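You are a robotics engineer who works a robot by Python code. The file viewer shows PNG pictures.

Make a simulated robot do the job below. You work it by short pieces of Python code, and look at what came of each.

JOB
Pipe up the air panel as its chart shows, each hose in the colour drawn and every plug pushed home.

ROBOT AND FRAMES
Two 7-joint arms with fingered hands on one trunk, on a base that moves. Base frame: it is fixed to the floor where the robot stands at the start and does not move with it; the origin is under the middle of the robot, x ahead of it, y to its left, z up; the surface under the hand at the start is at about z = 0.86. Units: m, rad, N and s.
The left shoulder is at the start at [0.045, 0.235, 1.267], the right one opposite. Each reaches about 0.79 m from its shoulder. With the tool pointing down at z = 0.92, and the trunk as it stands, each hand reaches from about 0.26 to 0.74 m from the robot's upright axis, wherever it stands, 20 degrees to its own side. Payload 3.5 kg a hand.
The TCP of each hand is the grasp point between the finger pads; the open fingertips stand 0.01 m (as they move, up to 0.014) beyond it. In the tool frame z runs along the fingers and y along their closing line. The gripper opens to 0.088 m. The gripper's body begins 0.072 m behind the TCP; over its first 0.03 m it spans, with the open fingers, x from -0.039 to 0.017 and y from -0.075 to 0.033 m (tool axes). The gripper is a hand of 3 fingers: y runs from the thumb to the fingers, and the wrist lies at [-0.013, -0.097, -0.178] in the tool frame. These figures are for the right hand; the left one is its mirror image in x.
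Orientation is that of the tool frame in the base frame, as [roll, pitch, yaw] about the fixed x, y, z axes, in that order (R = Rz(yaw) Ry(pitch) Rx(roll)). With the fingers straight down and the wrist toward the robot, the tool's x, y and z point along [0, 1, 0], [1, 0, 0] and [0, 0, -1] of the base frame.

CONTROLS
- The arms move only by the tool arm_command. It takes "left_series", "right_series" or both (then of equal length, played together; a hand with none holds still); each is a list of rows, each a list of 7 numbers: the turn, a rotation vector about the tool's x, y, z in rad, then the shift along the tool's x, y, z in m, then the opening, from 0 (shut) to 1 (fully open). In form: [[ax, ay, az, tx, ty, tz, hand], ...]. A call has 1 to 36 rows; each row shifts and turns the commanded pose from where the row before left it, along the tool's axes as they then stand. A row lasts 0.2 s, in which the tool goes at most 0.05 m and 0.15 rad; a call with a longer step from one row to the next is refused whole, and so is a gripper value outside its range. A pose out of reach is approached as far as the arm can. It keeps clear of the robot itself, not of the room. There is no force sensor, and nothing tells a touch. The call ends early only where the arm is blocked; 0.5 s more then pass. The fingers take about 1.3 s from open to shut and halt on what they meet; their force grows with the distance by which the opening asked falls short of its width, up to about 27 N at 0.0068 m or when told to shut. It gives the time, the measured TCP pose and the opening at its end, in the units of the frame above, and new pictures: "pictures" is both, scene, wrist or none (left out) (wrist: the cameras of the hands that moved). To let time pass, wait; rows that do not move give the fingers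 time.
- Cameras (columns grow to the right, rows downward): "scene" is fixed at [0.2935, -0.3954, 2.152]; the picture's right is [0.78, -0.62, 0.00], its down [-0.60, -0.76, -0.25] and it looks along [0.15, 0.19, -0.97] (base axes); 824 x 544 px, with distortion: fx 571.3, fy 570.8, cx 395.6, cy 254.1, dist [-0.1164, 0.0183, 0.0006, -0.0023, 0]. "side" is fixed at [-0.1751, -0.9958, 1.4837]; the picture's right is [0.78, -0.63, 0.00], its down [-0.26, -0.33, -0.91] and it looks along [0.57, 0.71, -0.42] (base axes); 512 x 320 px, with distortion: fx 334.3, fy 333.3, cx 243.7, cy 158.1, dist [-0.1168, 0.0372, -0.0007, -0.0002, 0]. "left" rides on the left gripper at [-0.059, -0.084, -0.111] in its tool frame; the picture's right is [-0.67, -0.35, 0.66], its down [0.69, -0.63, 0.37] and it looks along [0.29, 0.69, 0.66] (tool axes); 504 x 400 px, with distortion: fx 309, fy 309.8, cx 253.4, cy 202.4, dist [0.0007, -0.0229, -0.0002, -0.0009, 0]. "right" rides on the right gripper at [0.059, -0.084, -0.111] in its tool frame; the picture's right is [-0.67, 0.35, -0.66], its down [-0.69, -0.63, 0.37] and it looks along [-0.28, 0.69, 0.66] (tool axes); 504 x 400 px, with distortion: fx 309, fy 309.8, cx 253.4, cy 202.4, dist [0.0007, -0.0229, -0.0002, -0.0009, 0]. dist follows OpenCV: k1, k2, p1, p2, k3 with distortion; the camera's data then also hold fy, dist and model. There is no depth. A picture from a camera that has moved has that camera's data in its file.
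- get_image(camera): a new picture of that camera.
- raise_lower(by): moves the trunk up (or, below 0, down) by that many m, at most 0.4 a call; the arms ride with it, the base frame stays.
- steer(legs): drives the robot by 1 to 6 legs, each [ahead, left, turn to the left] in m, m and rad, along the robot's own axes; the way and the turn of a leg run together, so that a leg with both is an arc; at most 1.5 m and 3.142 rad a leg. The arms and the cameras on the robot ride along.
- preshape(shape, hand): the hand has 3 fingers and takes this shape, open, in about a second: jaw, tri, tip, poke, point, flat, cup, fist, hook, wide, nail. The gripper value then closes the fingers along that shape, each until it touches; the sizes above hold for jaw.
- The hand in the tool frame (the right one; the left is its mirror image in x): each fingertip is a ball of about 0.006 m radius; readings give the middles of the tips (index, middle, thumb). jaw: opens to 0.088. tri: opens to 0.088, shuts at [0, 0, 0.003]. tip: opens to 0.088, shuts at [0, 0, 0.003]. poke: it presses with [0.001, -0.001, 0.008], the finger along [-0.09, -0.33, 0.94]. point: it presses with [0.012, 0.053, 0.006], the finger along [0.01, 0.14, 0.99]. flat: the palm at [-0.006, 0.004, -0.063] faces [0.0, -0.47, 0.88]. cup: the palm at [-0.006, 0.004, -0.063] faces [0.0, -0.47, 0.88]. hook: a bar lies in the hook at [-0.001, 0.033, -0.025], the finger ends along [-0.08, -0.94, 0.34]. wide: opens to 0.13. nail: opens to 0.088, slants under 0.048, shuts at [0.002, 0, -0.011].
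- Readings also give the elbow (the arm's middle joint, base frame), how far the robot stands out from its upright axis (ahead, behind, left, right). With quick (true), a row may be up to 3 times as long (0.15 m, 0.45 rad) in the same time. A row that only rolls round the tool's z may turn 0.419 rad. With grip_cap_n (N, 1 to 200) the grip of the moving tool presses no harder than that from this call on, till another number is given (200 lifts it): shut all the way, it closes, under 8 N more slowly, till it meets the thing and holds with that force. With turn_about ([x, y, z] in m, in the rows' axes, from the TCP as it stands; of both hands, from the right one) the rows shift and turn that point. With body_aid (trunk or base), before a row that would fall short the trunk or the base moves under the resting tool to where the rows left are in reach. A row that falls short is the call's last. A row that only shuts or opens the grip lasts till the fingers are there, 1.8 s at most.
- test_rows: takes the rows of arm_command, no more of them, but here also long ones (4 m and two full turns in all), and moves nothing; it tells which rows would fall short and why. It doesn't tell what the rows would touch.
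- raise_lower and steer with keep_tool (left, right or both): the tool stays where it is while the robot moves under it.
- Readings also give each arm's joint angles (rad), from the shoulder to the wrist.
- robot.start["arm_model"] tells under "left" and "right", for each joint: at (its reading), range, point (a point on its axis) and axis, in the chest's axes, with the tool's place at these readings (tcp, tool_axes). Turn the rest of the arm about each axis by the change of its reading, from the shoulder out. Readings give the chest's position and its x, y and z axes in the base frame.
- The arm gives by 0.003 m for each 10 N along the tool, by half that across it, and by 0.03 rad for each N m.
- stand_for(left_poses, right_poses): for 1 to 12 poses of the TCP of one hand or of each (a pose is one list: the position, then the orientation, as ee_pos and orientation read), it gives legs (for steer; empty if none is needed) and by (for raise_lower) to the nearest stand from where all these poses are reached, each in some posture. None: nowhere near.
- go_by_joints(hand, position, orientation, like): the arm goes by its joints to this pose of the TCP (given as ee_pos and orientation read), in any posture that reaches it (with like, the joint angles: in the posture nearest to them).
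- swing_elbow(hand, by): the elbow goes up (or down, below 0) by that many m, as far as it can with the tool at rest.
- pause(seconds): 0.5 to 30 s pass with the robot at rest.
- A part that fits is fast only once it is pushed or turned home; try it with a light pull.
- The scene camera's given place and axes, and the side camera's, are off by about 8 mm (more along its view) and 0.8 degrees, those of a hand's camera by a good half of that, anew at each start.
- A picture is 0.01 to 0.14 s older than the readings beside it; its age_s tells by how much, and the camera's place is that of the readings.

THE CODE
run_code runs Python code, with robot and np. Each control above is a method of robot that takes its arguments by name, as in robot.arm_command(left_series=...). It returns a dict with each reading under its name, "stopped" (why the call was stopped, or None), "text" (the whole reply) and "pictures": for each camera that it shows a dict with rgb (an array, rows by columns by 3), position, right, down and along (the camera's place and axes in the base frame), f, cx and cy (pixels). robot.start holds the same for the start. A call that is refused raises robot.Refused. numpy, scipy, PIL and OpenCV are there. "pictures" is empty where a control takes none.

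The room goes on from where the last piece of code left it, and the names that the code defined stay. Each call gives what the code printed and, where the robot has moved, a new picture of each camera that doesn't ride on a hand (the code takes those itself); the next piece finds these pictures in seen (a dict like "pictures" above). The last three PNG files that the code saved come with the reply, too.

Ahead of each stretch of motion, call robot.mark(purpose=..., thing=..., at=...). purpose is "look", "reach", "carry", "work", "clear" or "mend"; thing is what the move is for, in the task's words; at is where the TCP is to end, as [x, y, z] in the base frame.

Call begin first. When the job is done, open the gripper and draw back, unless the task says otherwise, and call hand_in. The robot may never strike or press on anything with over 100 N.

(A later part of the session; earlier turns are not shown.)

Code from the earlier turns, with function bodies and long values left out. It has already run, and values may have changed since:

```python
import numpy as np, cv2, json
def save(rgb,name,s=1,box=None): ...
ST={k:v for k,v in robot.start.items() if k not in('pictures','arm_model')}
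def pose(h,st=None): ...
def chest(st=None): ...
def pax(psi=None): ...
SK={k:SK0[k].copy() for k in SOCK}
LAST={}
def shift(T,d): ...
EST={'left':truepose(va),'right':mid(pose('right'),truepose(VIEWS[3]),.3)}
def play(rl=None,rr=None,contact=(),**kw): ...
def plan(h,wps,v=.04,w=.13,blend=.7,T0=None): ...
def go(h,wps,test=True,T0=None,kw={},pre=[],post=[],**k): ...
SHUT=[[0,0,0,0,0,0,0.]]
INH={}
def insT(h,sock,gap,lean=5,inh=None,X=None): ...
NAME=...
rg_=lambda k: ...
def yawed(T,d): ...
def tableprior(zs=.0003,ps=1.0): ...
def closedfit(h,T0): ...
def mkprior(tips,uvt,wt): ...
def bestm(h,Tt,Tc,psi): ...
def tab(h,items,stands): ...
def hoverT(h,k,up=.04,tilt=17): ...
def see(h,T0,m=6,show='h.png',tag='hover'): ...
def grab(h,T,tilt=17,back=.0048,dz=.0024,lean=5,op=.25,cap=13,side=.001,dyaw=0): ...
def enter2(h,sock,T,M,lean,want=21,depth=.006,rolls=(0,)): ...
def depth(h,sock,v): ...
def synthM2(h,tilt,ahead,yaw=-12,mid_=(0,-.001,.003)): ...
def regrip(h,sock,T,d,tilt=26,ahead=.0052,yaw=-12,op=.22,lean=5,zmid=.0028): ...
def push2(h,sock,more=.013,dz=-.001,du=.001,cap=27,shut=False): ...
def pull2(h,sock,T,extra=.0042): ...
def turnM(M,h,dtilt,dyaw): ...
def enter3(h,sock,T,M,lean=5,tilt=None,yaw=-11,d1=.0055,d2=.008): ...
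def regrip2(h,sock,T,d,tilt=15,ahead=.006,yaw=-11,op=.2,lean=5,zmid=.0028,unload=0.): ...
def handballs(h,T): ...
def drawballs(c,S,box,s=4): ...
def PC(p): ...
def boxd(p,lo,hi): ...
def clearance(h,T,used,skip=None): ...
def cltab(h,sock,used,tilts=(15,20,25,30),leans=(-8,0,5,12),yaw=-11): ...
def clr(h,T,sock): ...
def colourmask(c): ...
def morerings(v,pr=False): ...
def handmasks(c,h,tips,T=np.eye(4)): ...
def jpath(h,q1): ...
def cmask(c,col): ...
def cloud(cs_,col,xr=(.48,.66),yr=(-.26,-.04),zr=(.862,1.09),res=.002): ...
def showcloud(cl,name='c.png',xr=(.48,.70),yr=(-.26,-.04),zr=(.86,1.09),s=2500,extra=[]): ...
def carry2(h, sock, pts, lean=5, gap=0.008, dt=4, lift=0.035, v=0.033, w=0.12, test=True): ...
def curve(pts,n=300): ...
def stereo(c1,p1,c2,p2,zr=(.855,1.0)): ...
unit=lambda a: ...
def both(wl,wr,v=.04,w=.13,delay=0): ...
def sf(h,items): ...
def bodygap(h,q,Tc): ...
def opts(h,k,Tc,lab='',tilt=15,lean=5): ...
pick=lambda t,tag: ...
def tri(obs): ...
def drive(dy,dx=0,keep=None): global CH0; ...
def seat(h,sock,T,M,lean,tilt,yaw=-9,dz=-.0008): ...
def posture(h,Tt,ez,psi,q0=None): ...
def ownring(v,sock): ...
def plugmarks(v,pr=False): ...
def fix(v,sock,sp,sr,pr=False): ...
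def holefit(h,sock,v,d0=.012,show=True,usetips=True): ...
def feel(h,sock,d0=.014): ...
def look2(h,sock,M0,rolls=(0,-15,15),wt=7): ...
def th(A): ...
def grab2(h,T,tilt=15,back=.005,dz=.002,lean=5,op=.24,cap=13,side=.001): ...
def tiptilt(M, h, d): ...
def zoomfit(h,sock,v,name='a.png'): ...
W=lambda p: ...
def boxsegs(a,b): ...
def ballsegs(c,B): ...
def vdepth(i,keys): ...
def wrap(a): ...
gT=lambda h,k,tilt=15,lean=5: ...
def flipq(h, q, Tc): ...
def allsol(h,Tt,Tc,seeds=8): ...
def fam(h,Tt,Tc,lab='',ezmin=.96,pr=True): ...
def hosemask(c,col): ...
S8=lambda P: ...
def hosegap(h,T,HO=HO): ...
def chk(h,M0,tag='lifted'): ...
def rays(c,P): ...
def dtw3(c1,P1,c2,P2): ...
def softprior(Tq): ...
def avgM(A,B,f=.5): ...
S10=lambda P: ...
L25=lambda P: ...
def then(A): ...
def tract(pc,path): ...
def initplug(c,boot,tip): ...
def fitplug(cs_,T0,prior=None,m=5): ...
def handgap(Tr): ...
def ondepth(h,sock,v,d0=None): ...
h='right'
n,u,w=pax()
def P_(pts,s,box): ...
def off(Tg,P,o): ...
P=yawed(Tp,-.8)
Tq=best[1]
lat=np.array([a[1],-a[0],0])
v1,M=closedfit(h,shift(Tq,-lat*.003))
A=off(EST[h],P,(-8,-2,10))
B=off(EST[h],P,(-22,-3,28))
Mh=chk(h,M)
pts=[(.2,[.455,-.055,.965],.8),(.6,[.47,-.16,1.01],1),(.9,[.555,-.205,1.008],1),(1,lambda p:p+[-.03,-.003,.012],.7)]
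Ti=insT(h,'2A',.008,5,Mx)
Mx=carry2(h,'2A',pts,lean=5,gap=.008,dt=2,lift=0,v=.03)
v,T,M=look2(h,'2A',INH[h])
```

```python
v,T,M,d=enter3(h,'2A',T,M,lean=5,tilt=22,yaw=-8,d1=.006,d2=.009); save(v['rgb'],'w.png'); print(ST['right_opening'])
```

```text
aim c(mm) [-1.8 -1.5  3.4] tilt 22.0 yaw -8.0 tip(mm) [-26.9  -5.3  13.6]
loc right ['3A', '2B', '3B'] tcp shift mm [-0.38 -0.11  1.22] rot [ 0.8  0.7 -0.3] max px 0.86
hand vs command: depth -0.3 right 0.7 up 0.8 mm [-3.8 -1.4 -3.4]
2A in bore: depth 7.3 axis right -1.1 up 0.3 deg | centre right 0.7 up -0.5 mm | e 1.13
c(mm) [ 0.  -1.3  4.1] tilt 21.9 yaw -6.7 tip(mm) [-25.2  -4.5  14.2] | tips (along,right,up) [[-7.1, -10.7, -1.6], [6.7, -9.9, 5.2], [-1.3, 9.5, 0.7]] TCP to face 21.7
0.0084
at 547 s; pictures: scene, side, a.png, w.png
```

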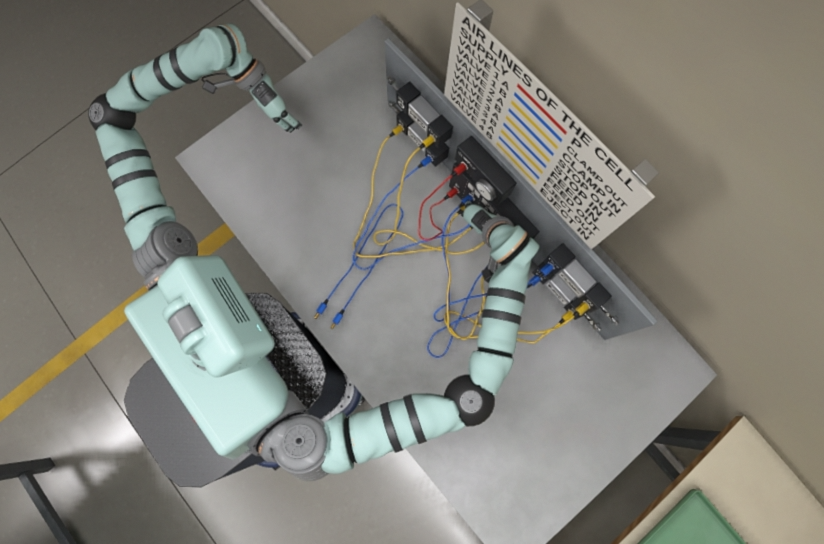

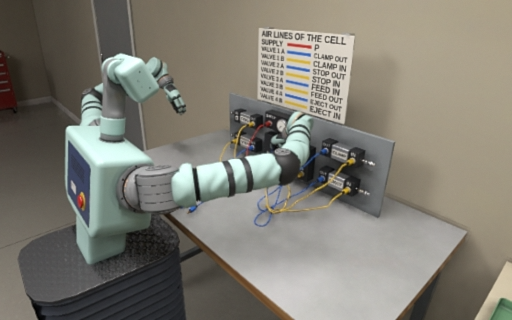

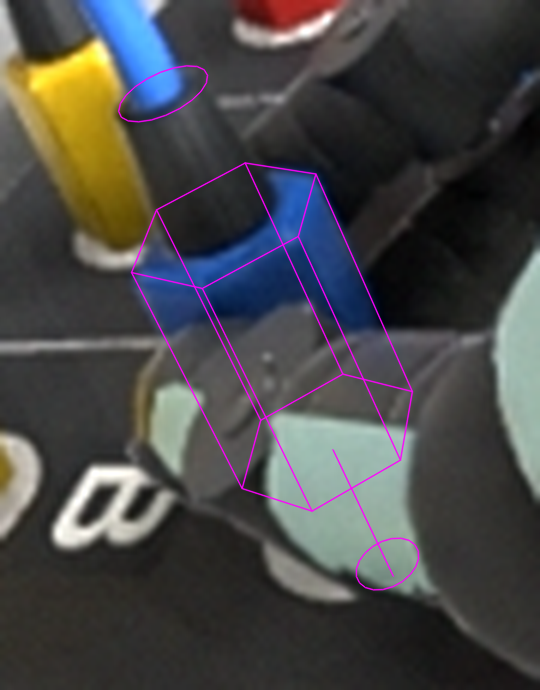

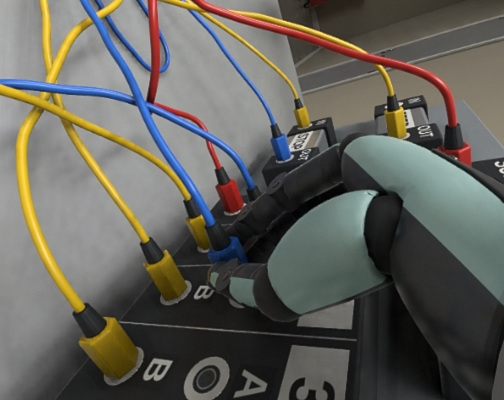

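```python
for dd in(.0145,.017,.02): print(dd,clr(h,shift(T,n*(dd-d)),'2A'))
print(d)
```

```text
0.0145 gauge 6 valves 6 supply 11
0.017 valves 4 gauge 4 supply 9
0.02 valves 1 gauge 2 supply 6
0.0072695879171846165
at 547 s; pictures: none, as the robot has not moved
```

```python
EST[h]=T
v,T,M,d=regrip2(h,'2A',T,d,tilt=21,ahead=.0062,yaw=-8,op=.22,lean=5,zmid=.003); save(v['rgb'],'w.png')
```

```text
loc right ['2B', '3B'] tcp shift mm [-0.22  0.61  0.07] rot [ 1.   0.2 -0.2] max px 0.46
hand vs command: depth 0.6 right -0.5 up -0.7 mm [0.7 1.1 5.1]
2A in bore: depth 8.4 axis right 1.8 up 2.2 deg | centre right -0.4 up -1.2 mm | e 1.02
c(mm) [-6.1 -2.1  5.9] tilt 18.5 yaw -9.9 tip(mm) [-31.6  -6.8  14.4] | tips (along,right,up) [[-13.1, -16.6, -1.0], [-1.0, -16.8, 5.3], [-5.4, 14.6, 0.6]] TCP to face 26.9
wanted c(mm) [-5.7 -1.9  5.2] tilt 21.0 yaw -8.0 tip(mm) [-31.   -5.7  14.9]
at 549 s; pictures: scene, side, a.png, w.png
```

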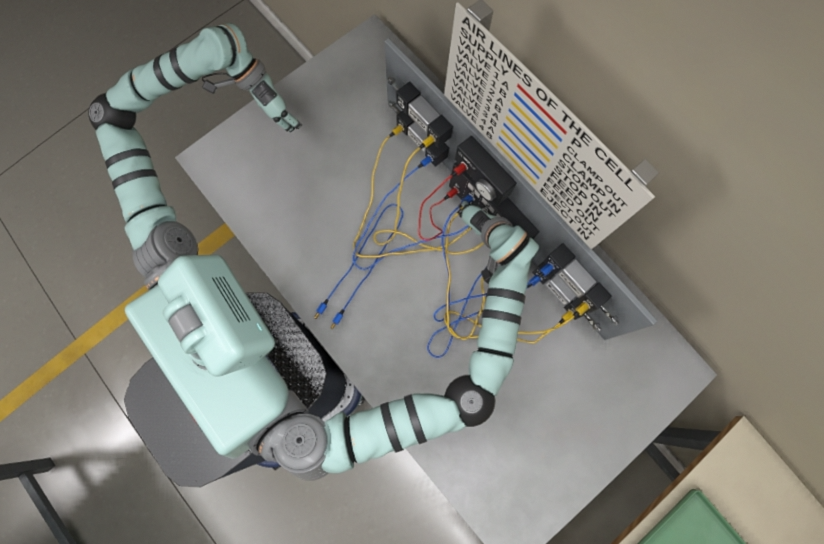

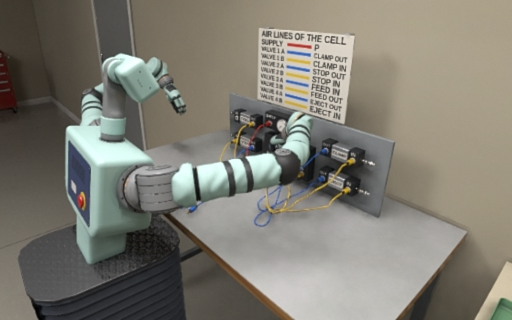

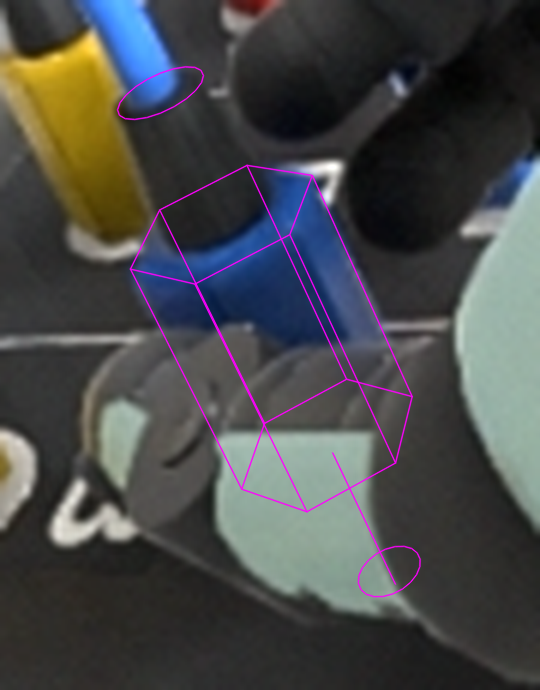

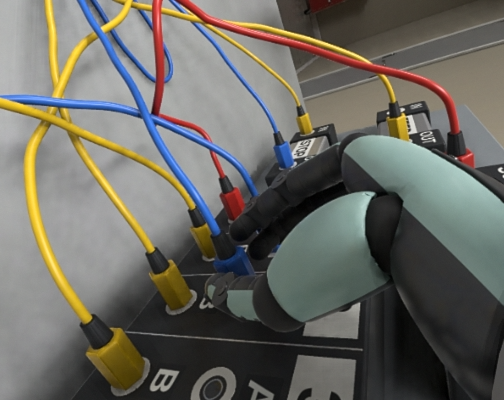

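```python
v,T,M,d=push2(h,'2A',more=.0125,dz=-.0025,du=.001,shut=True); dd=ondepth(h,'2A',v); ondepth(h,'2A',v,.010); zoomfit(h,'2A',v,'z.png'); save(v['rgb'],'w.png'); print(ST['right_opening'])
```

```text
loc right ['2B', '3B'] tcp shift mm [0.24 0.88 0.74] rot [ 1.6 -0.5 -0.3] max px 0.58
hand vs command: depth -8.9 right -1.3 up 2.6 mm [ 2.2  5.2 13.7]
2A in bore: depth 17.6 axis right 2.2 up -6.5 deg | centre right 0.4 up 1.3 mm | e 1.03
c(mm) [-12.6  -3.6   6.4] tilt 27.0 yaw -11.4 tip(mm) [-36.4  -9.   18.6] | tips (along,right,up) [[-21.7, -9.9, -3.1], [-7.7, -10.2, 2.4], [-16.2, 8.1, -1.5]] TCP to face 23.9
2A depth on axis 19.25
2A depth on axis 7.14
2A in bore: depth 7.5 axis right 2.5 up -0.9 deg | centre right -0.6 up -0.0 mm | e 1.15
0.0082
at 552 s; pictures: scene, side, a.png, z.png, w.png
```

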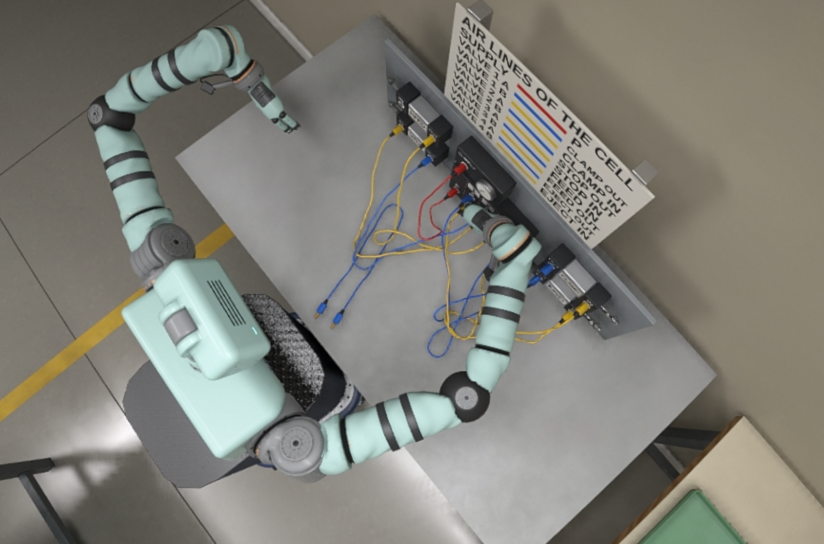

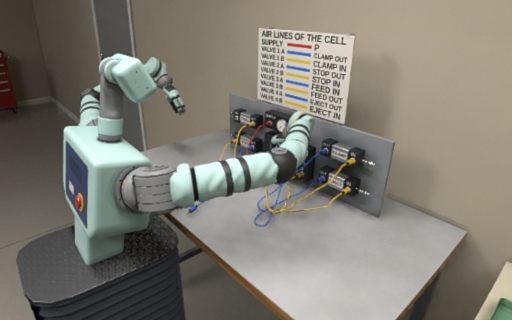

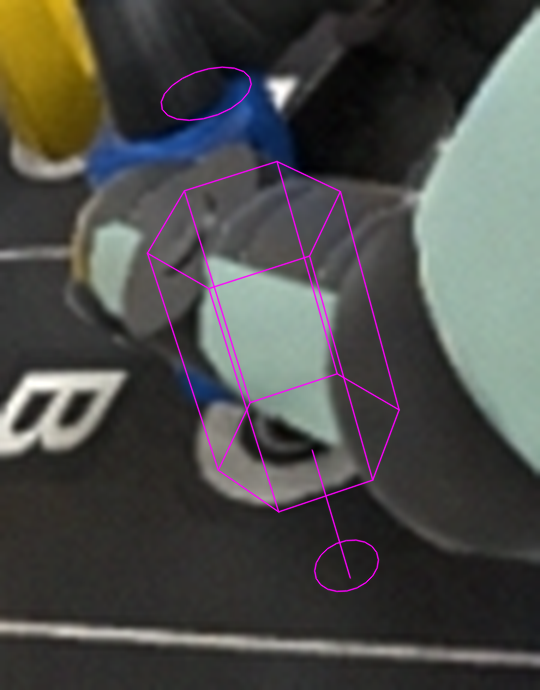

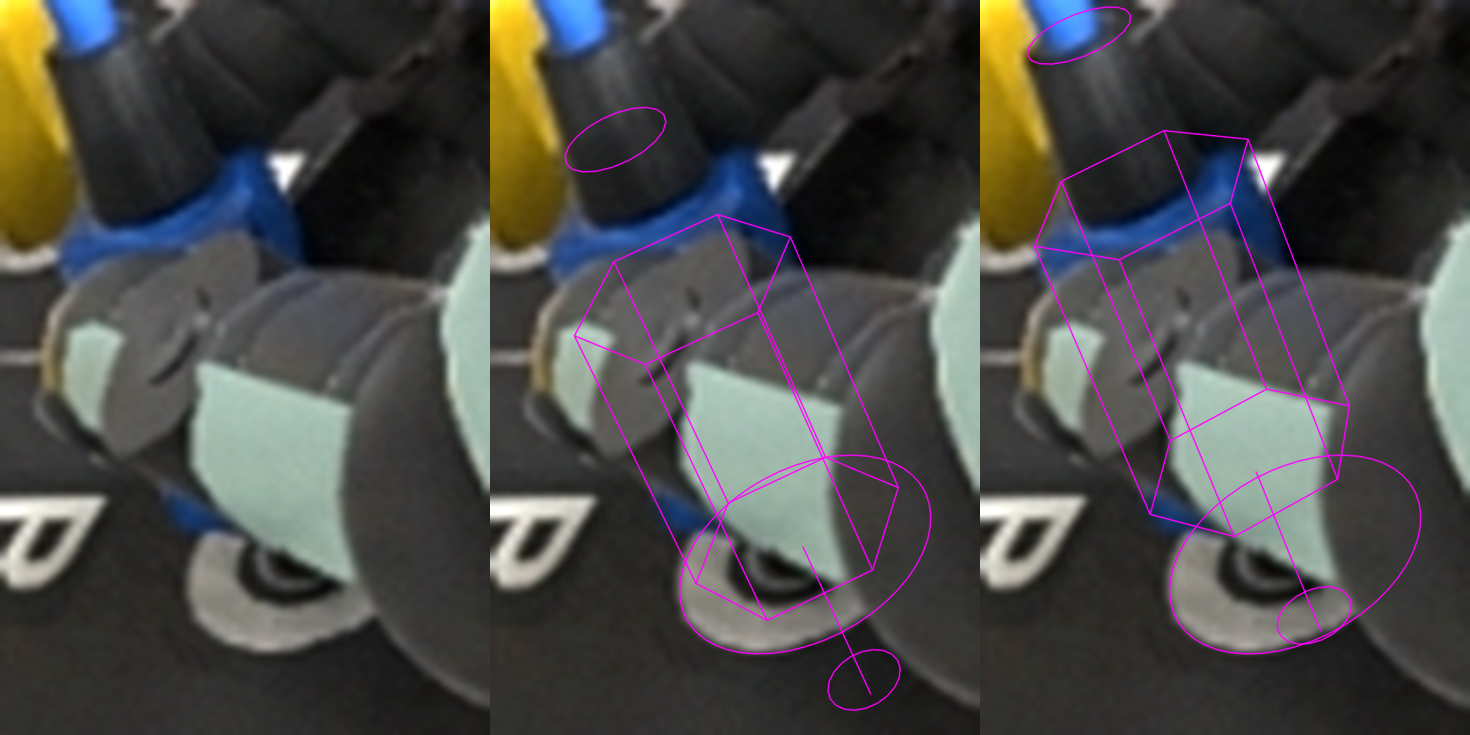

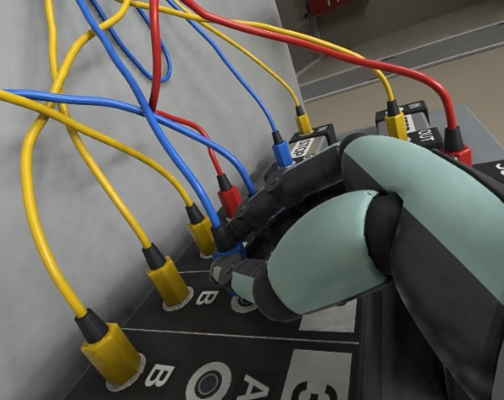

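```python
print(ST['chest'] if 'chest' in ST else [k for k in ST], chest()[:3,3])
robot.mark(purpose='work',thing='blue hose plug into '+NAME['2A'],at=list(EST[h][:3,3]+u*.0025))
print(u)
rows,_=plan(h,[(shift(EST[h],u*.0025-n*.001),0)],v=.001,w=.03,blend=.3); play(rr=rows,contact=(h,),grip_cap_n=27); LAST['comp']=LAST['comp']+u*.0025
v,T,M,d=feel(h,'2A',.009); ondepth(h,'2A',v); ondepth(h,'2A',v,.009); zoomfit(h,'2A',v,'z.png'); print(chest()[:3,3])
```

```text
['stopped', 'text', 'time', 'left_ee_pos', 'left_orientation', 'left_opening', 'left_shape', 'left_fingertips', 'left_joint angles', 'left_elbow', 'right_ee_pos', 'right_orientation', 'right_opening', 'right_shape', 'right_fingertips', 'right_joint angles', 'right_elbow', 'trunk travel left (down, up)', 'robot x, y, heading', 'stands out', 'chest position', 'chest axes'] [ 0.0323 -0.1214  1.0906]
[ 0.0287 -0.9996  0.    ]
loc right ['3A', '2B', '3B'] tcp shift mm [-0.16  0.05  1.45] rot [ 0.9  0.5 -0.2] max px 0.77
hand vs command: depth -7.7 right -3.2 up 3.1 mm [ 1.1  5.6 15.2]
2A in bore: depth 9.0 axis right 5.4 up 1.3 deg | centre right -2.0 up -0.6 mm | e 1.29
c(mm) [-3.7  0.5  5.9] tilt 18.7 yaw -14.1 tip(mm) [-28.8  -6.2  14.4] | tips (along,right,up) [[-14.0, -8.7, -0.1], [1.6, -8.3, 5.1], [-6.8, 9.5, 2.2]] TCP to face 23.6
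2A depth on axis 19.44
2A depth on axis 7.50
2A in bore: depth 7.8 axis right 2.7 up -0.7 deg | centre right -0.9 up 0.3 mm | e 1.32
[ 0.0319 -0.1203  1.0904]
at 553 s; pictures: scene, side, a.png, z.png
```

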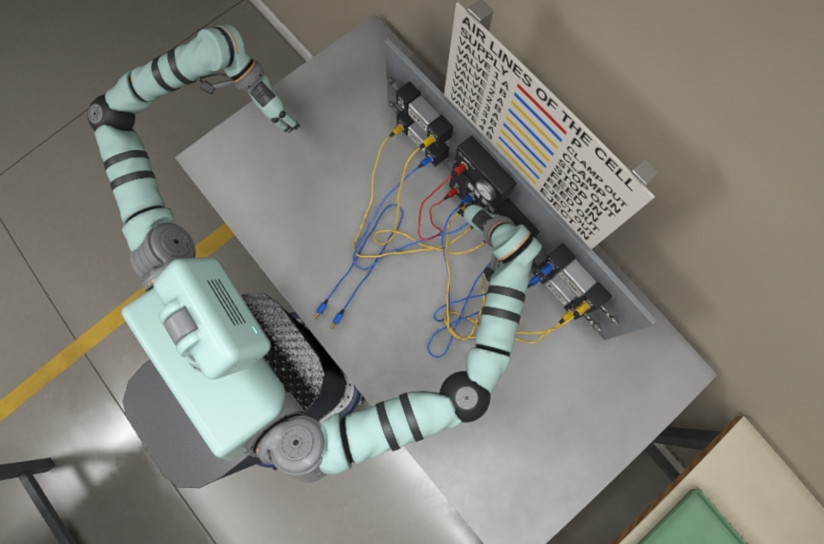

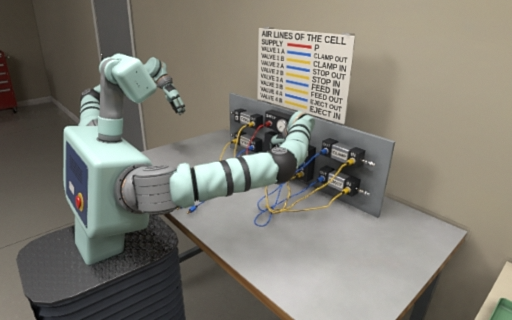

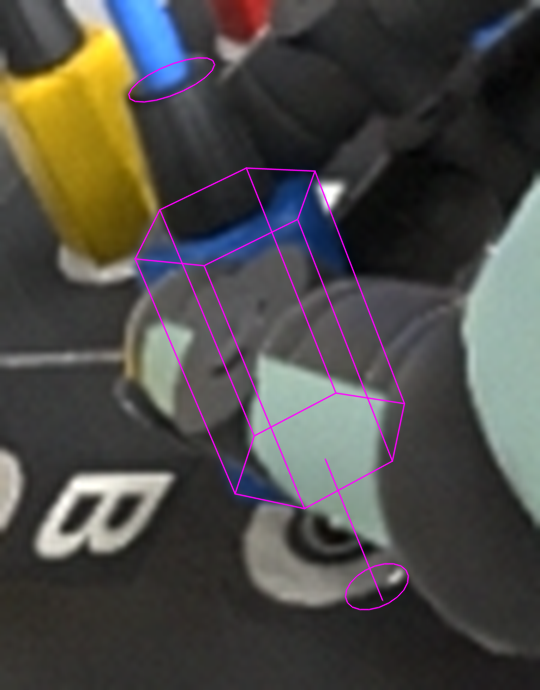

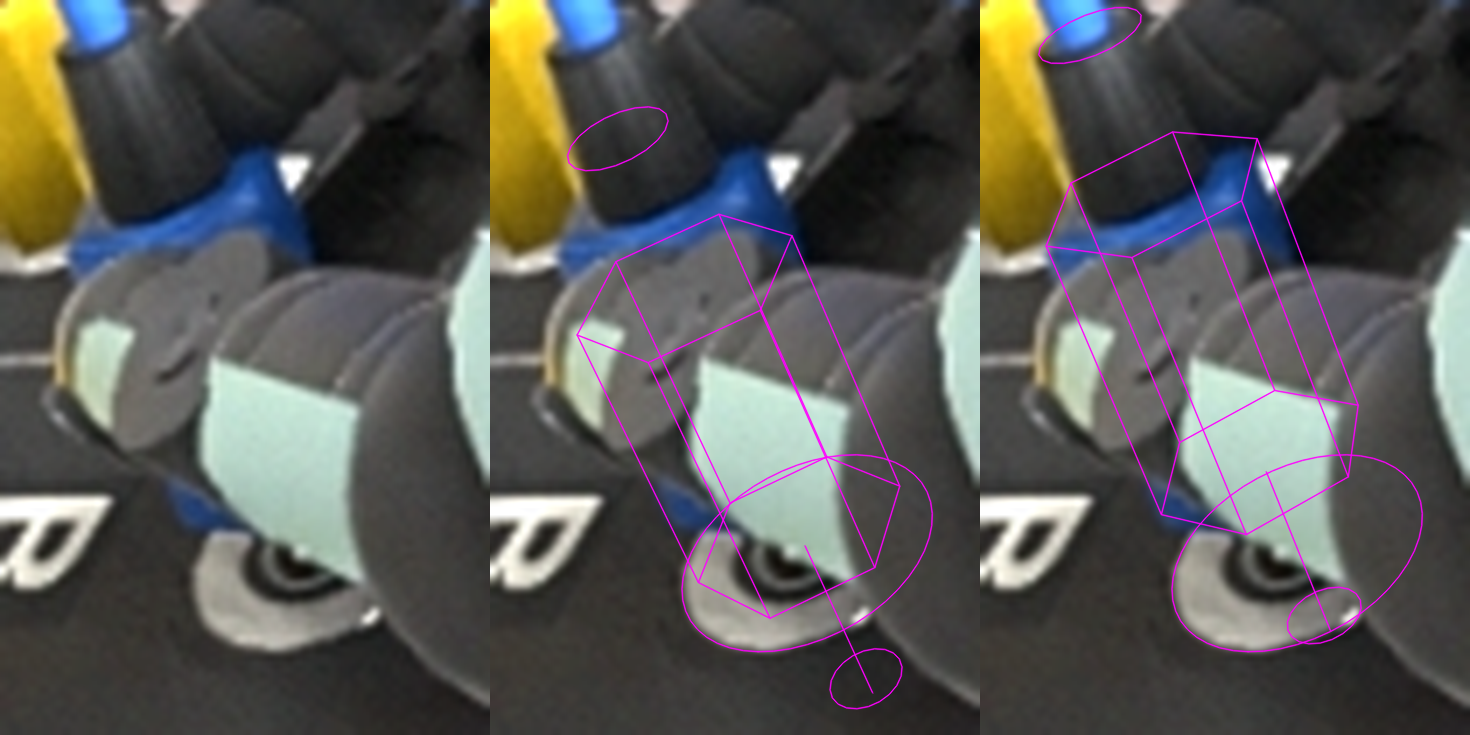

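```python
rows,_=plan(h,[(shift(EST[h],-w*.0035),0)],v=.001,w=.03,blend=.3); play(rr=rows,contact=(h,),grip_cap_n=27); LAST['comp']=LAST['comp']-w*.0035
v,T,M,d=feel(h,'2A',.011); ondepth(h,'2A',v); ondepth(h,'2A',v,.009); zoomfit(h,'2A',v,'z.png'); print(chest()[:3,3],ST['right_opening'])
```

```text
loc right ['3A', '2B', '3B'] tcp shift mm [-0.35  0.54  0.94] rot [1.  0.4 0. ] max px 0.61
hand vs command: depth -7.9 right -2.9 up 6.0 mm [ 2.8  2.3 14.6]
2A in bore: depth 7.6 axis right 2.1 up -0.4 deg | centre right -0.6 up 0.1 mm | e 1.27
c(mm) [-2.8 -0.3  4. ] tilt 21.0 yaw -11.0 tip(mm) [-27.9  -5.5  13.6] | tips (along,right,up) [[-12.6, -9.9, -1.5], [3.0, -9.5, 3.8], [-5.4, 8.3, 0.8]] TCP to face 23.8
2A depth on axis 19.40
2A depth on axis 7.31
2A in bore: depth 7.6 axis right 2.1 up -0.4 deg | centre right -0.5 up 0.1 mm | e 1.26
[ 0.0317 -0.1204  1.0904] 0.0082
at 554 s; pictures: scene, side, a.png, z.png
```

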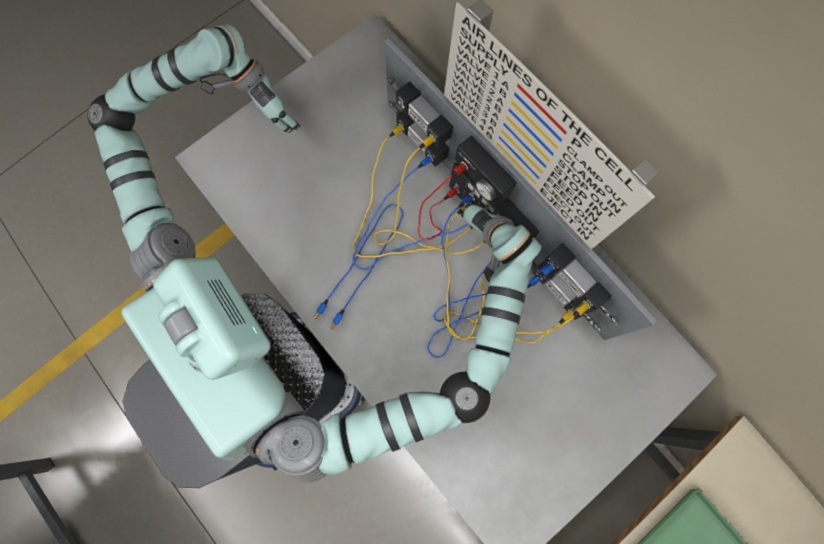

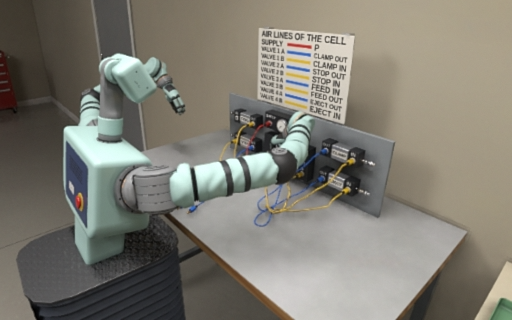

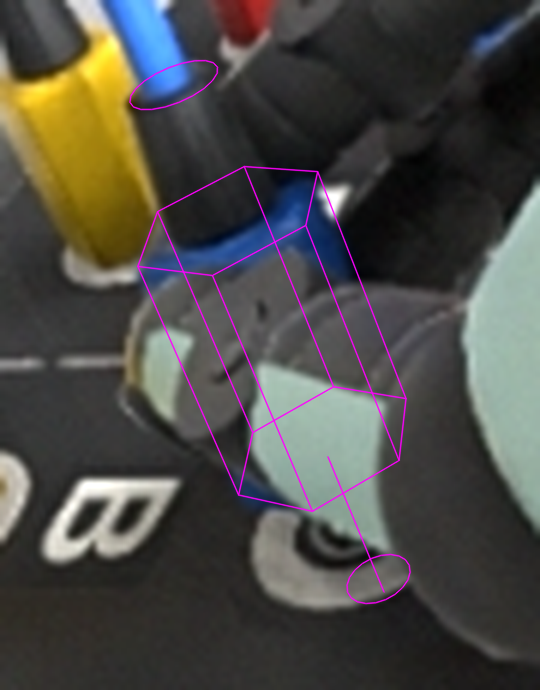

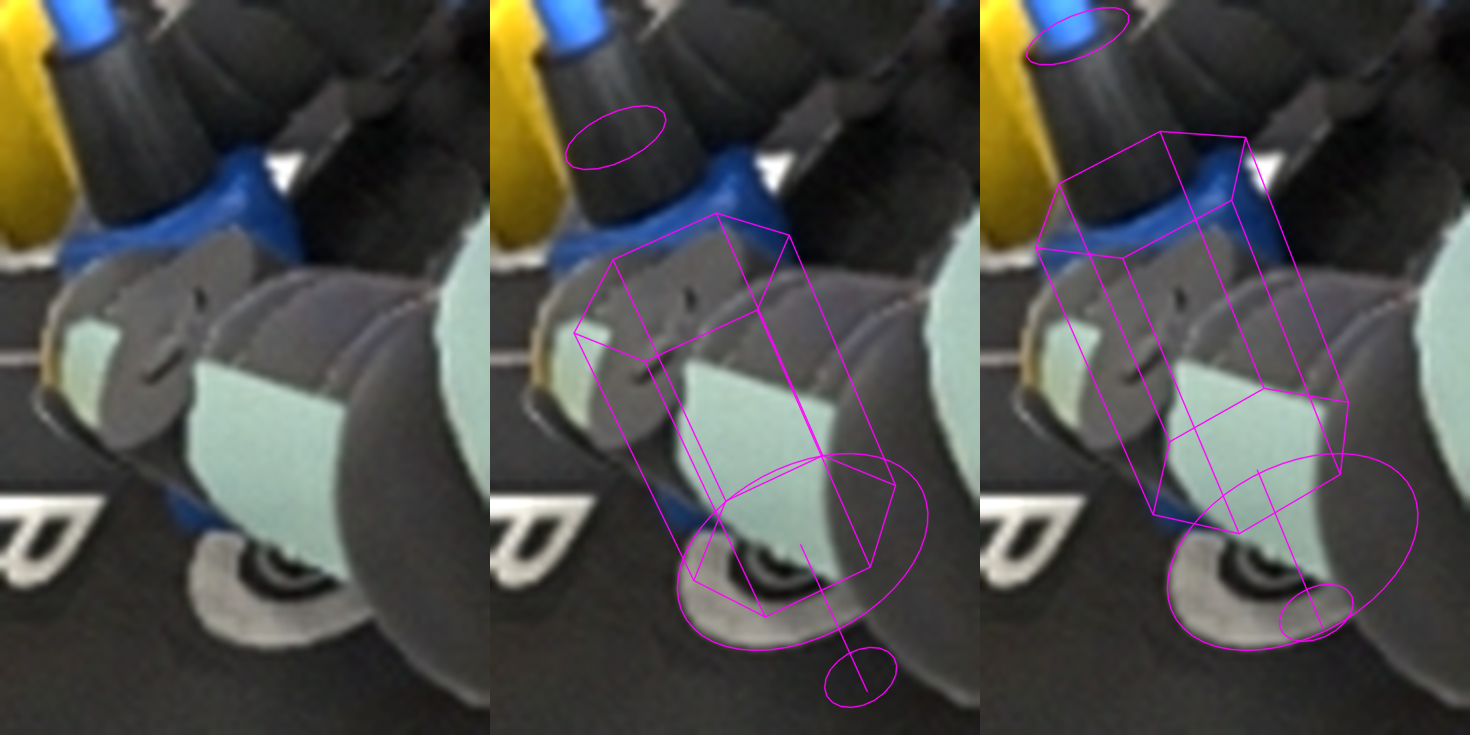

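```python
v,T,M,d=regrip2(h,'2A',T,.0074,tilt=21,ahead=.0045,yaw=-5,op=.2,lean=5,zmid=.003); zoomfit(h,'2A',v,'z.png'); ondepth(h,'2A',v,.008); print(chest()[:3,3])
```

```text
loc right ['2B', '3B', 'FO'] tcp shift mm [ 0.68 -0.37  0.33] rot [ 0.8 -0.6 -1.2] max px 0.57
hand vs command: depth 0.7 right -1.4 up -1.7 mm [-1.5 -0.5  1.9]
2A in bore: depth 9.2 axis right 3.3 up 1.1 deg | centre right -1.2 up -0.8 mm | e 1.09
c(mm) [-5.6 -1.6  4.2] tilt 19.6 yaw -8.3 tip(mm) [-31.1  -5.5  13.3] | tips (along,right,up) [[-14.5, -14.0, -2.5], [0.6, -15.5, 3.6], [-6.9, 11.6, -0.8]] TCP to face 24.9
wanted c(mm) [-4.2 -1.4  4.6] tilt 21.0 yaw -5.0 tip(mm) [-29.6  -3.8  14.4]
2A in bore: depth 8.4 axis right 2.6 up 0.1 deg | centre right -0.3 up -0.2 mm | e 0.98
2A depth on axis 7.66
[ 0.0384 -0.1216  1.09  ]
at 557 s; pictures: scene, side, a.png, z.png
```

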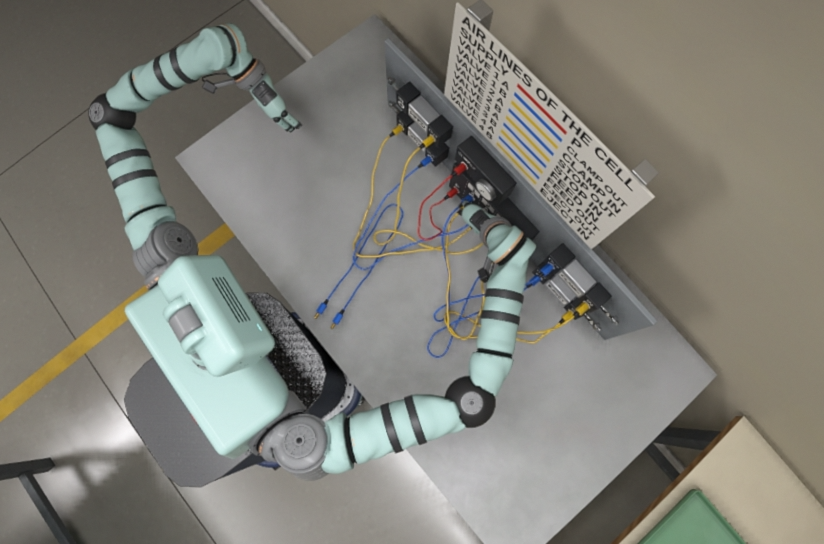

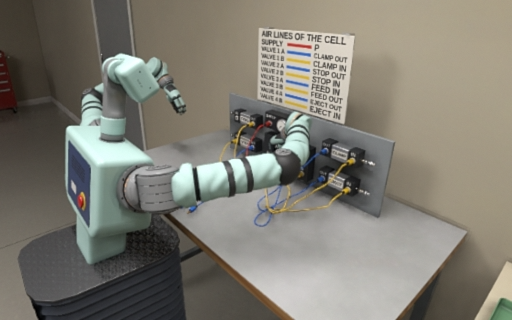

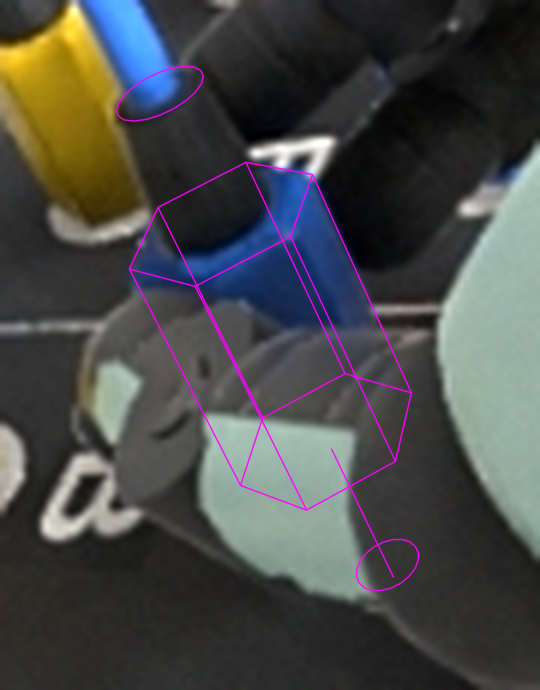

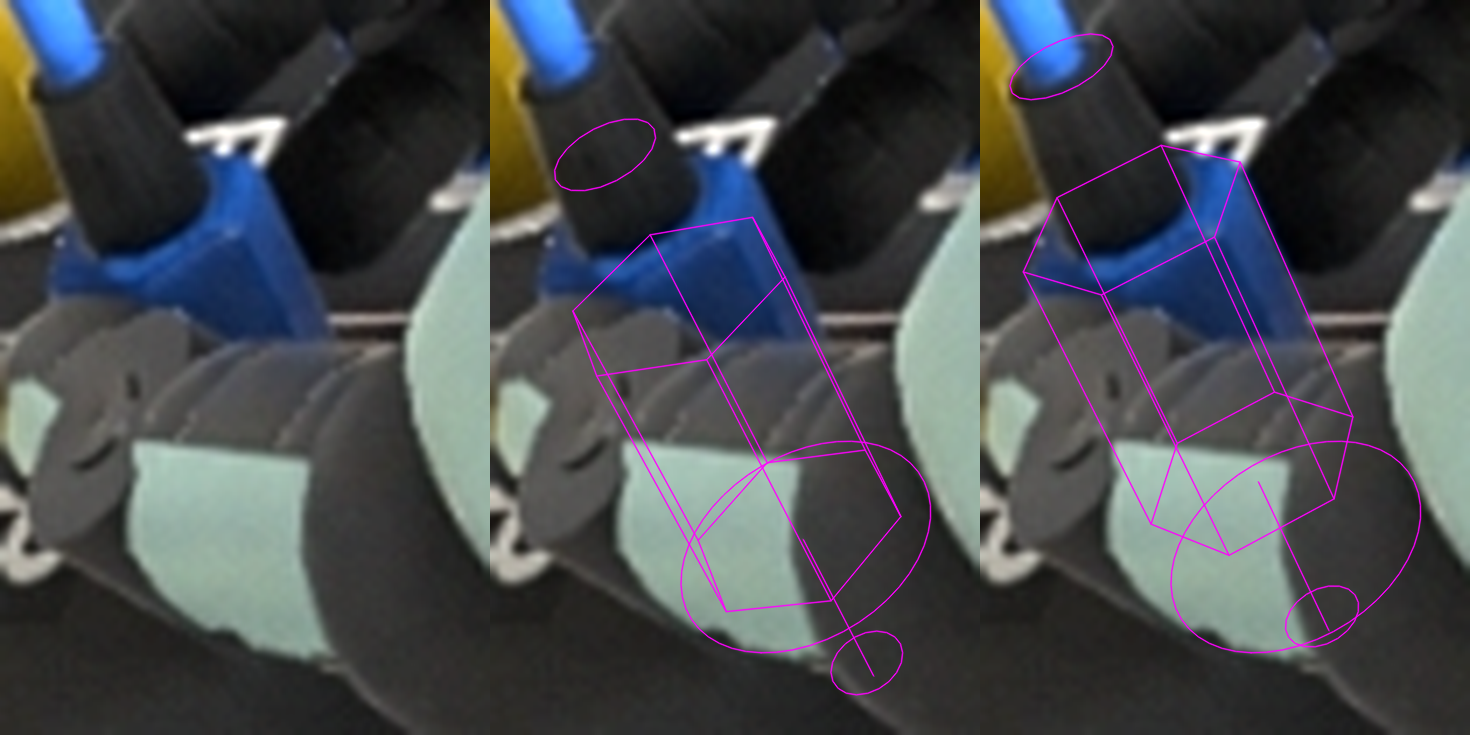

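```python
print(v['tipsread'])
Tw=EST[h].copy(); EST[h]=T
rows,_=plan(h,[(shift(Tw,u*.0004+n*.0005),.24)],v=.004,w=.05); play(rr=[r_[:6]+[.24] for r_ in rows]+[[0,0,0,0,0,0,.24]],contact=(h,))
v,T,M,d=feel(h,'2A',.008); print(v['tipsread']); ondepth(h,'2A',v,.008)
```

```text
[[ 0.0081  0.0134  0.0029]
 [-0.0083  0.0141  0.0028]
 [ 0.0017 -0.0125  0.0012]]
loc right ['2B', '3B', 'FO'] tcp shift mm [-0.84 -0.31  0.03] rot [ 1.6  0.7 -0.3] max px 0.44
hand vs command: depth 0.5 right -0.2 up -0.7 mm [0.3 1.3 4.4]
2A in bore: depth 8.9 axis right 2.3 up -0.4 deg | centre right -0.6 up -0.8 mm | e 1.04
c(mm) [-4.7 -0.7  4.9] tilt 21.1 yaw -7.5 tip(mm) [-30.   -4.3  14.7] | tips (along,right,up) [[-12.0, -15.6, -0.6], [1.8, -16.5, 4.7], [-4.2, 17.0, -0.3]] TCP to face 24.6
[[ 0.0058  0.0158  0.003 ]
 [-0.009   0.0159  0.0031]
 [ 0.0002 -0.0172  0.0018]]
2A depth on axis 8.07
at 558 s; pictures: scene, side, a.png
```

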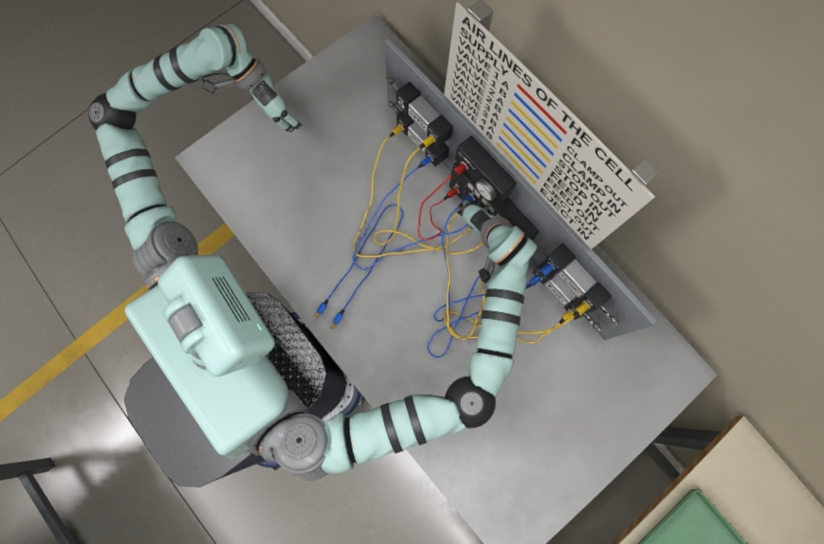

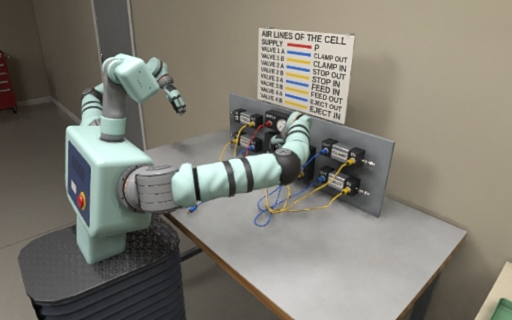

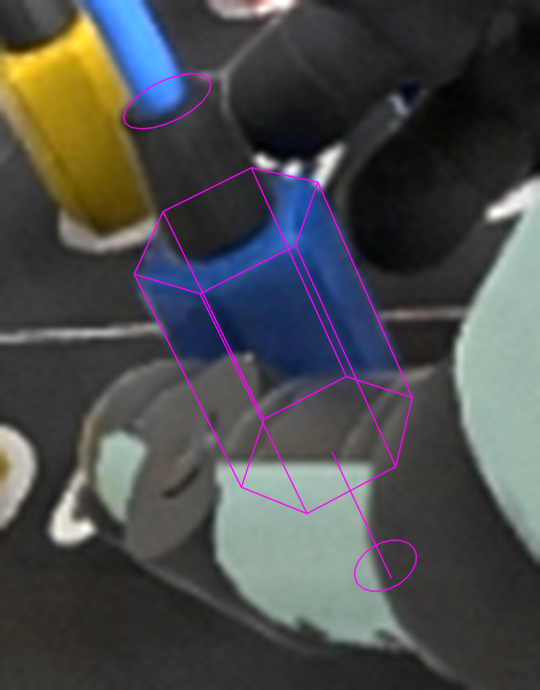

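```python
EST[h]=T
v,T,M,d=push2(h,'2A',more=.005,dz=-.0006,du=.0005,cap=13,shut=True) if False else (v,T,M,d)
robot.mark(purpose='work',thing='blue hose plug into '+NAME['2A'],at=list(EST[h][:3,3]+n*.007))
play(rr=SHUT,contact=(h,),grip_cap_n=13)
rows,_=plan(h,[(shift(EST[h],n*.005-w*.0006+u*.0005),0)],v=.002,w=.03,blend=.3); play(rr=rows,contact=(h,),grip_cap_n=13); LAST['comp']=-w*.0006+u*.0005
v,T,M,d=feel(h,'2A',.010); ondepth(h,'2A',v,.010); zoomfit(h,'2A',v,'z.png'); print(chest()[:3,3],ST['right_opening'],v['tipsread'])
```

```text
loc right ['3A', 'SO', '2B', '3B', 'FO'] tcp shift mm [-0.05 -0.46  0.37] rot [-1.1  0.6 -0.5] max px 0.69
hand vs command: depth -3.0 right 0.1 up 1.9 mm [-0.6  1.1 -1.6]
2A in bore: depth 8.0 axis right -1.5 up -0.2 deg | centre right 0.8 up -0.4 mm | e 1.10
c(mm) [-1.6 -1.3  4.6] tilt 21.2 yaw -3.7 tip(mm) [-27.1  -3.1  14.5] | tips (along,right,up) [[-8.6, -10.4, -1.3], [6.0, -9.1, 5.3], [-4.2, 10.0, 0.6]] TCP to face 22.6
2A depth on axis 8.39
2A in bore: depth 8.0 axis right -1.5 up -0.2 deg | centre right 0.8 up -0.4 mm | e 1.11
[ 0.0362 -0.1205  1.0906] 0.0081 [[ 0.0063  0.0096  0.004 ]
 [-0.0096  0.0076  0.0028]
 [ 0.0026 -0.0108  0.0014]]
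at 561 s; pictures: scene, side, a.png, z.png
```

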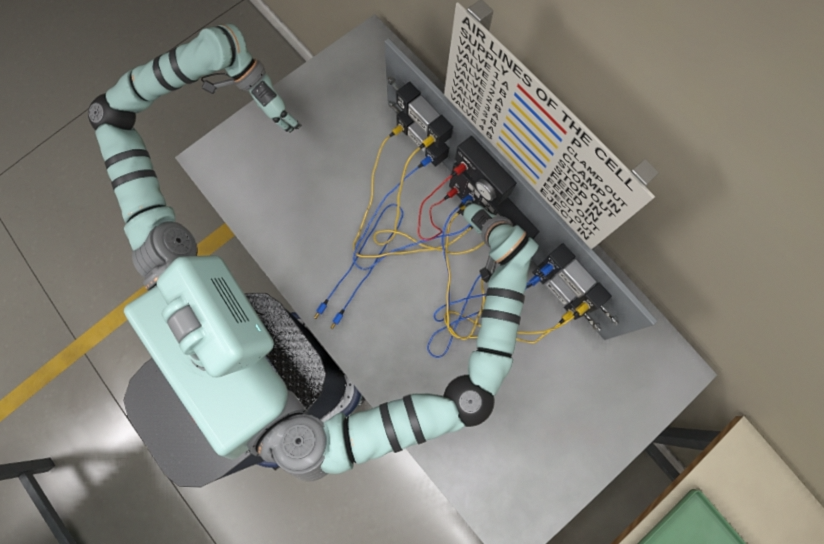

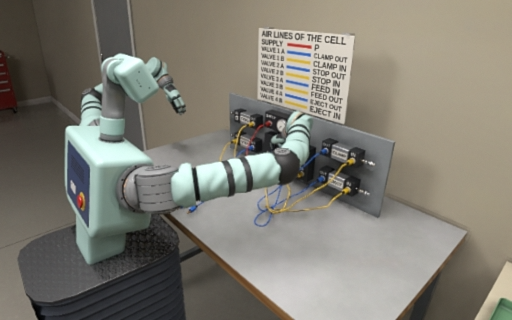

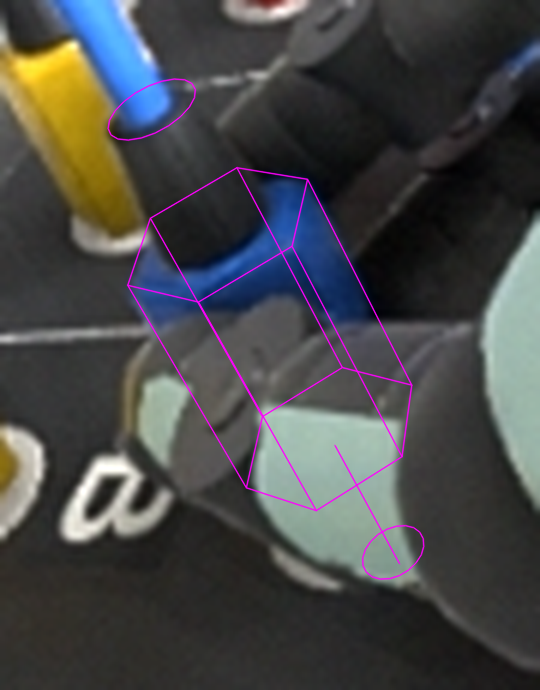

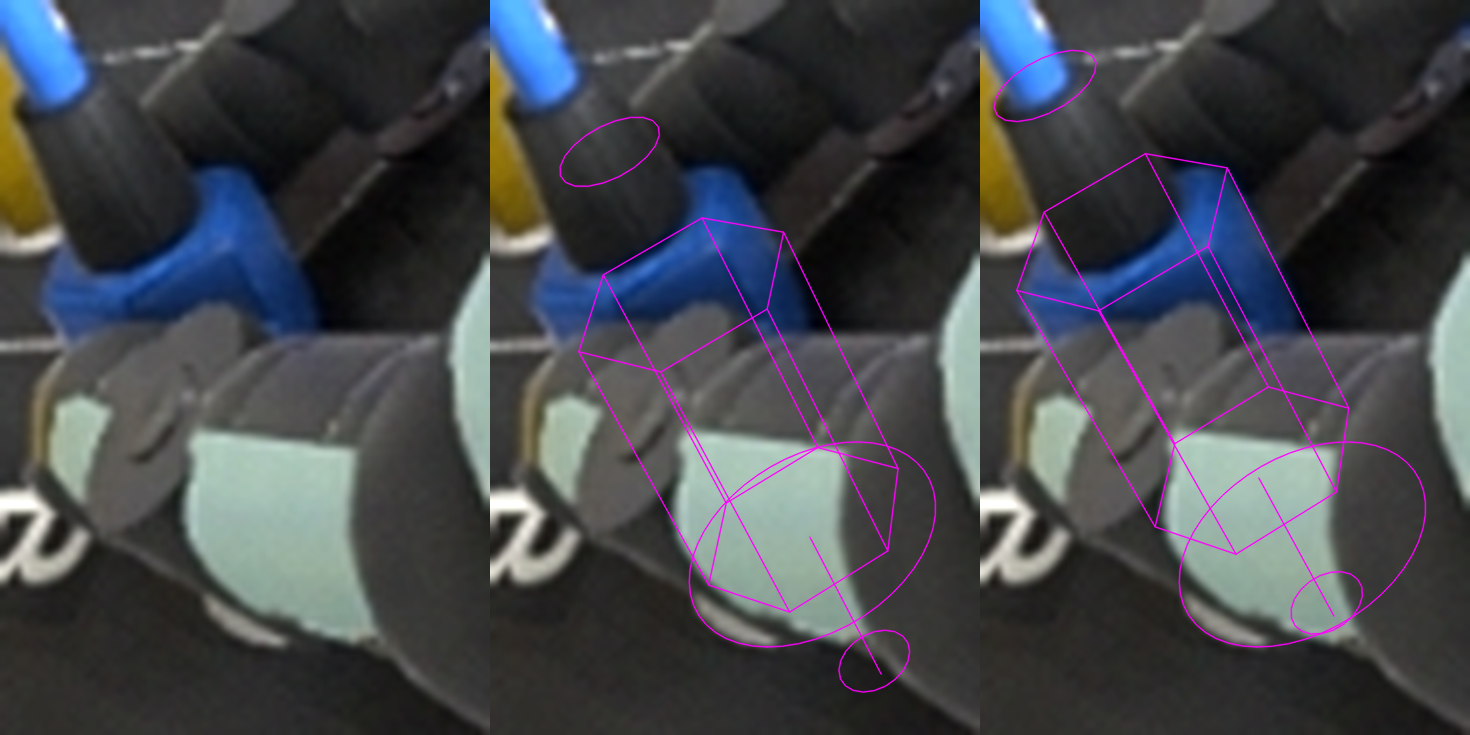

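```python
def pushw(h,sock,more,dz,du=0.,r=.0009,N=14,per=6,cap=27,d0=.0145,hold=0):
    n,u,w=pax(); key='rl' if h=='left' else 'rr'; E0=EST[h].copy(); rows=[]; Tp_=E0
    robot.mark(purpose='work',thing=LAST['thing']+' into '+NAME[sock],at=list(E0[:3,3]+n*more))
    for i in range(1,N+hold+1):
        f=min(1,i/N); g=min(1,f/.7); rr_=r*min(1,i/2,(N+hold-i)/2); ph=2*np.pi*i/per
        Tn=shift(E0,n*more*f+w*(dz*g+rr_*np.sin(ph))+u*(du*g+rr_*np.cos(ph))); D=np.linalg.inv(Tp_)@Tn; rows.append([0,0,0]+[float(x) for x in D[:3,3]]+[0]); Tp_=Tn
    play(**{key:rows},contact=(h,),grip_cap_n=cap); LAST['comp']=LAST['comp']+w*dz+u*du
    return feel(h,sock,d0)
v,T,M,d=pushw(h,'2A',.011,-.0032,du=.0003); ondepth(h,'2A',v); ondepth(h,'2A',v,.010); zoomfit(h,'2A',v,'z.png'); print(chest()[:3,3],ST['right_opening'],v['tipsread'])
```

```text
loc right ['3A', 'SO', '2B', '3B', 'FO'] tcp shift mm [-0.01 -0.86  0.94] rot [-1.   0.2 -0.2] max px 0.81
hand vs command: depth -8.1 right -0.6 up 4.7 mm [0.3 6.4 6.1]
2A in bore: depth 10.0 axis right 1.2 up -0.3 deg | centre right 0.2 up -0.3 mm | e 1.20
c(mm) [ 1.8 -0.7  2.8] tilt 20.7 yaw -6.8 tip(mm) [-23.6  -4.   12.4] | tips (along,right,up) [[-4.8, -10.1, -1.8], [10.8, -9.5, 6.8], [-2.6, 8.9, -0.9]] TCP to face 16.6
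2A depth on axis 9.87
2A depth on axis 9.87
2A in bore: depth 10.2 axis right 1.5 up -0.0 deg | centre right 0.0 up -0.4 mm | e 1.24
[ 0.0328 -0.1219  1.0895] 0.0067 [[ 0.0063  0.0096  0.004 ]
 [-0.0112  0.0082  0.0014]
 [ 0.0051 -0.0094  0.0017]]
at 564 s; pictures: scene, side, a.png, z.png
```

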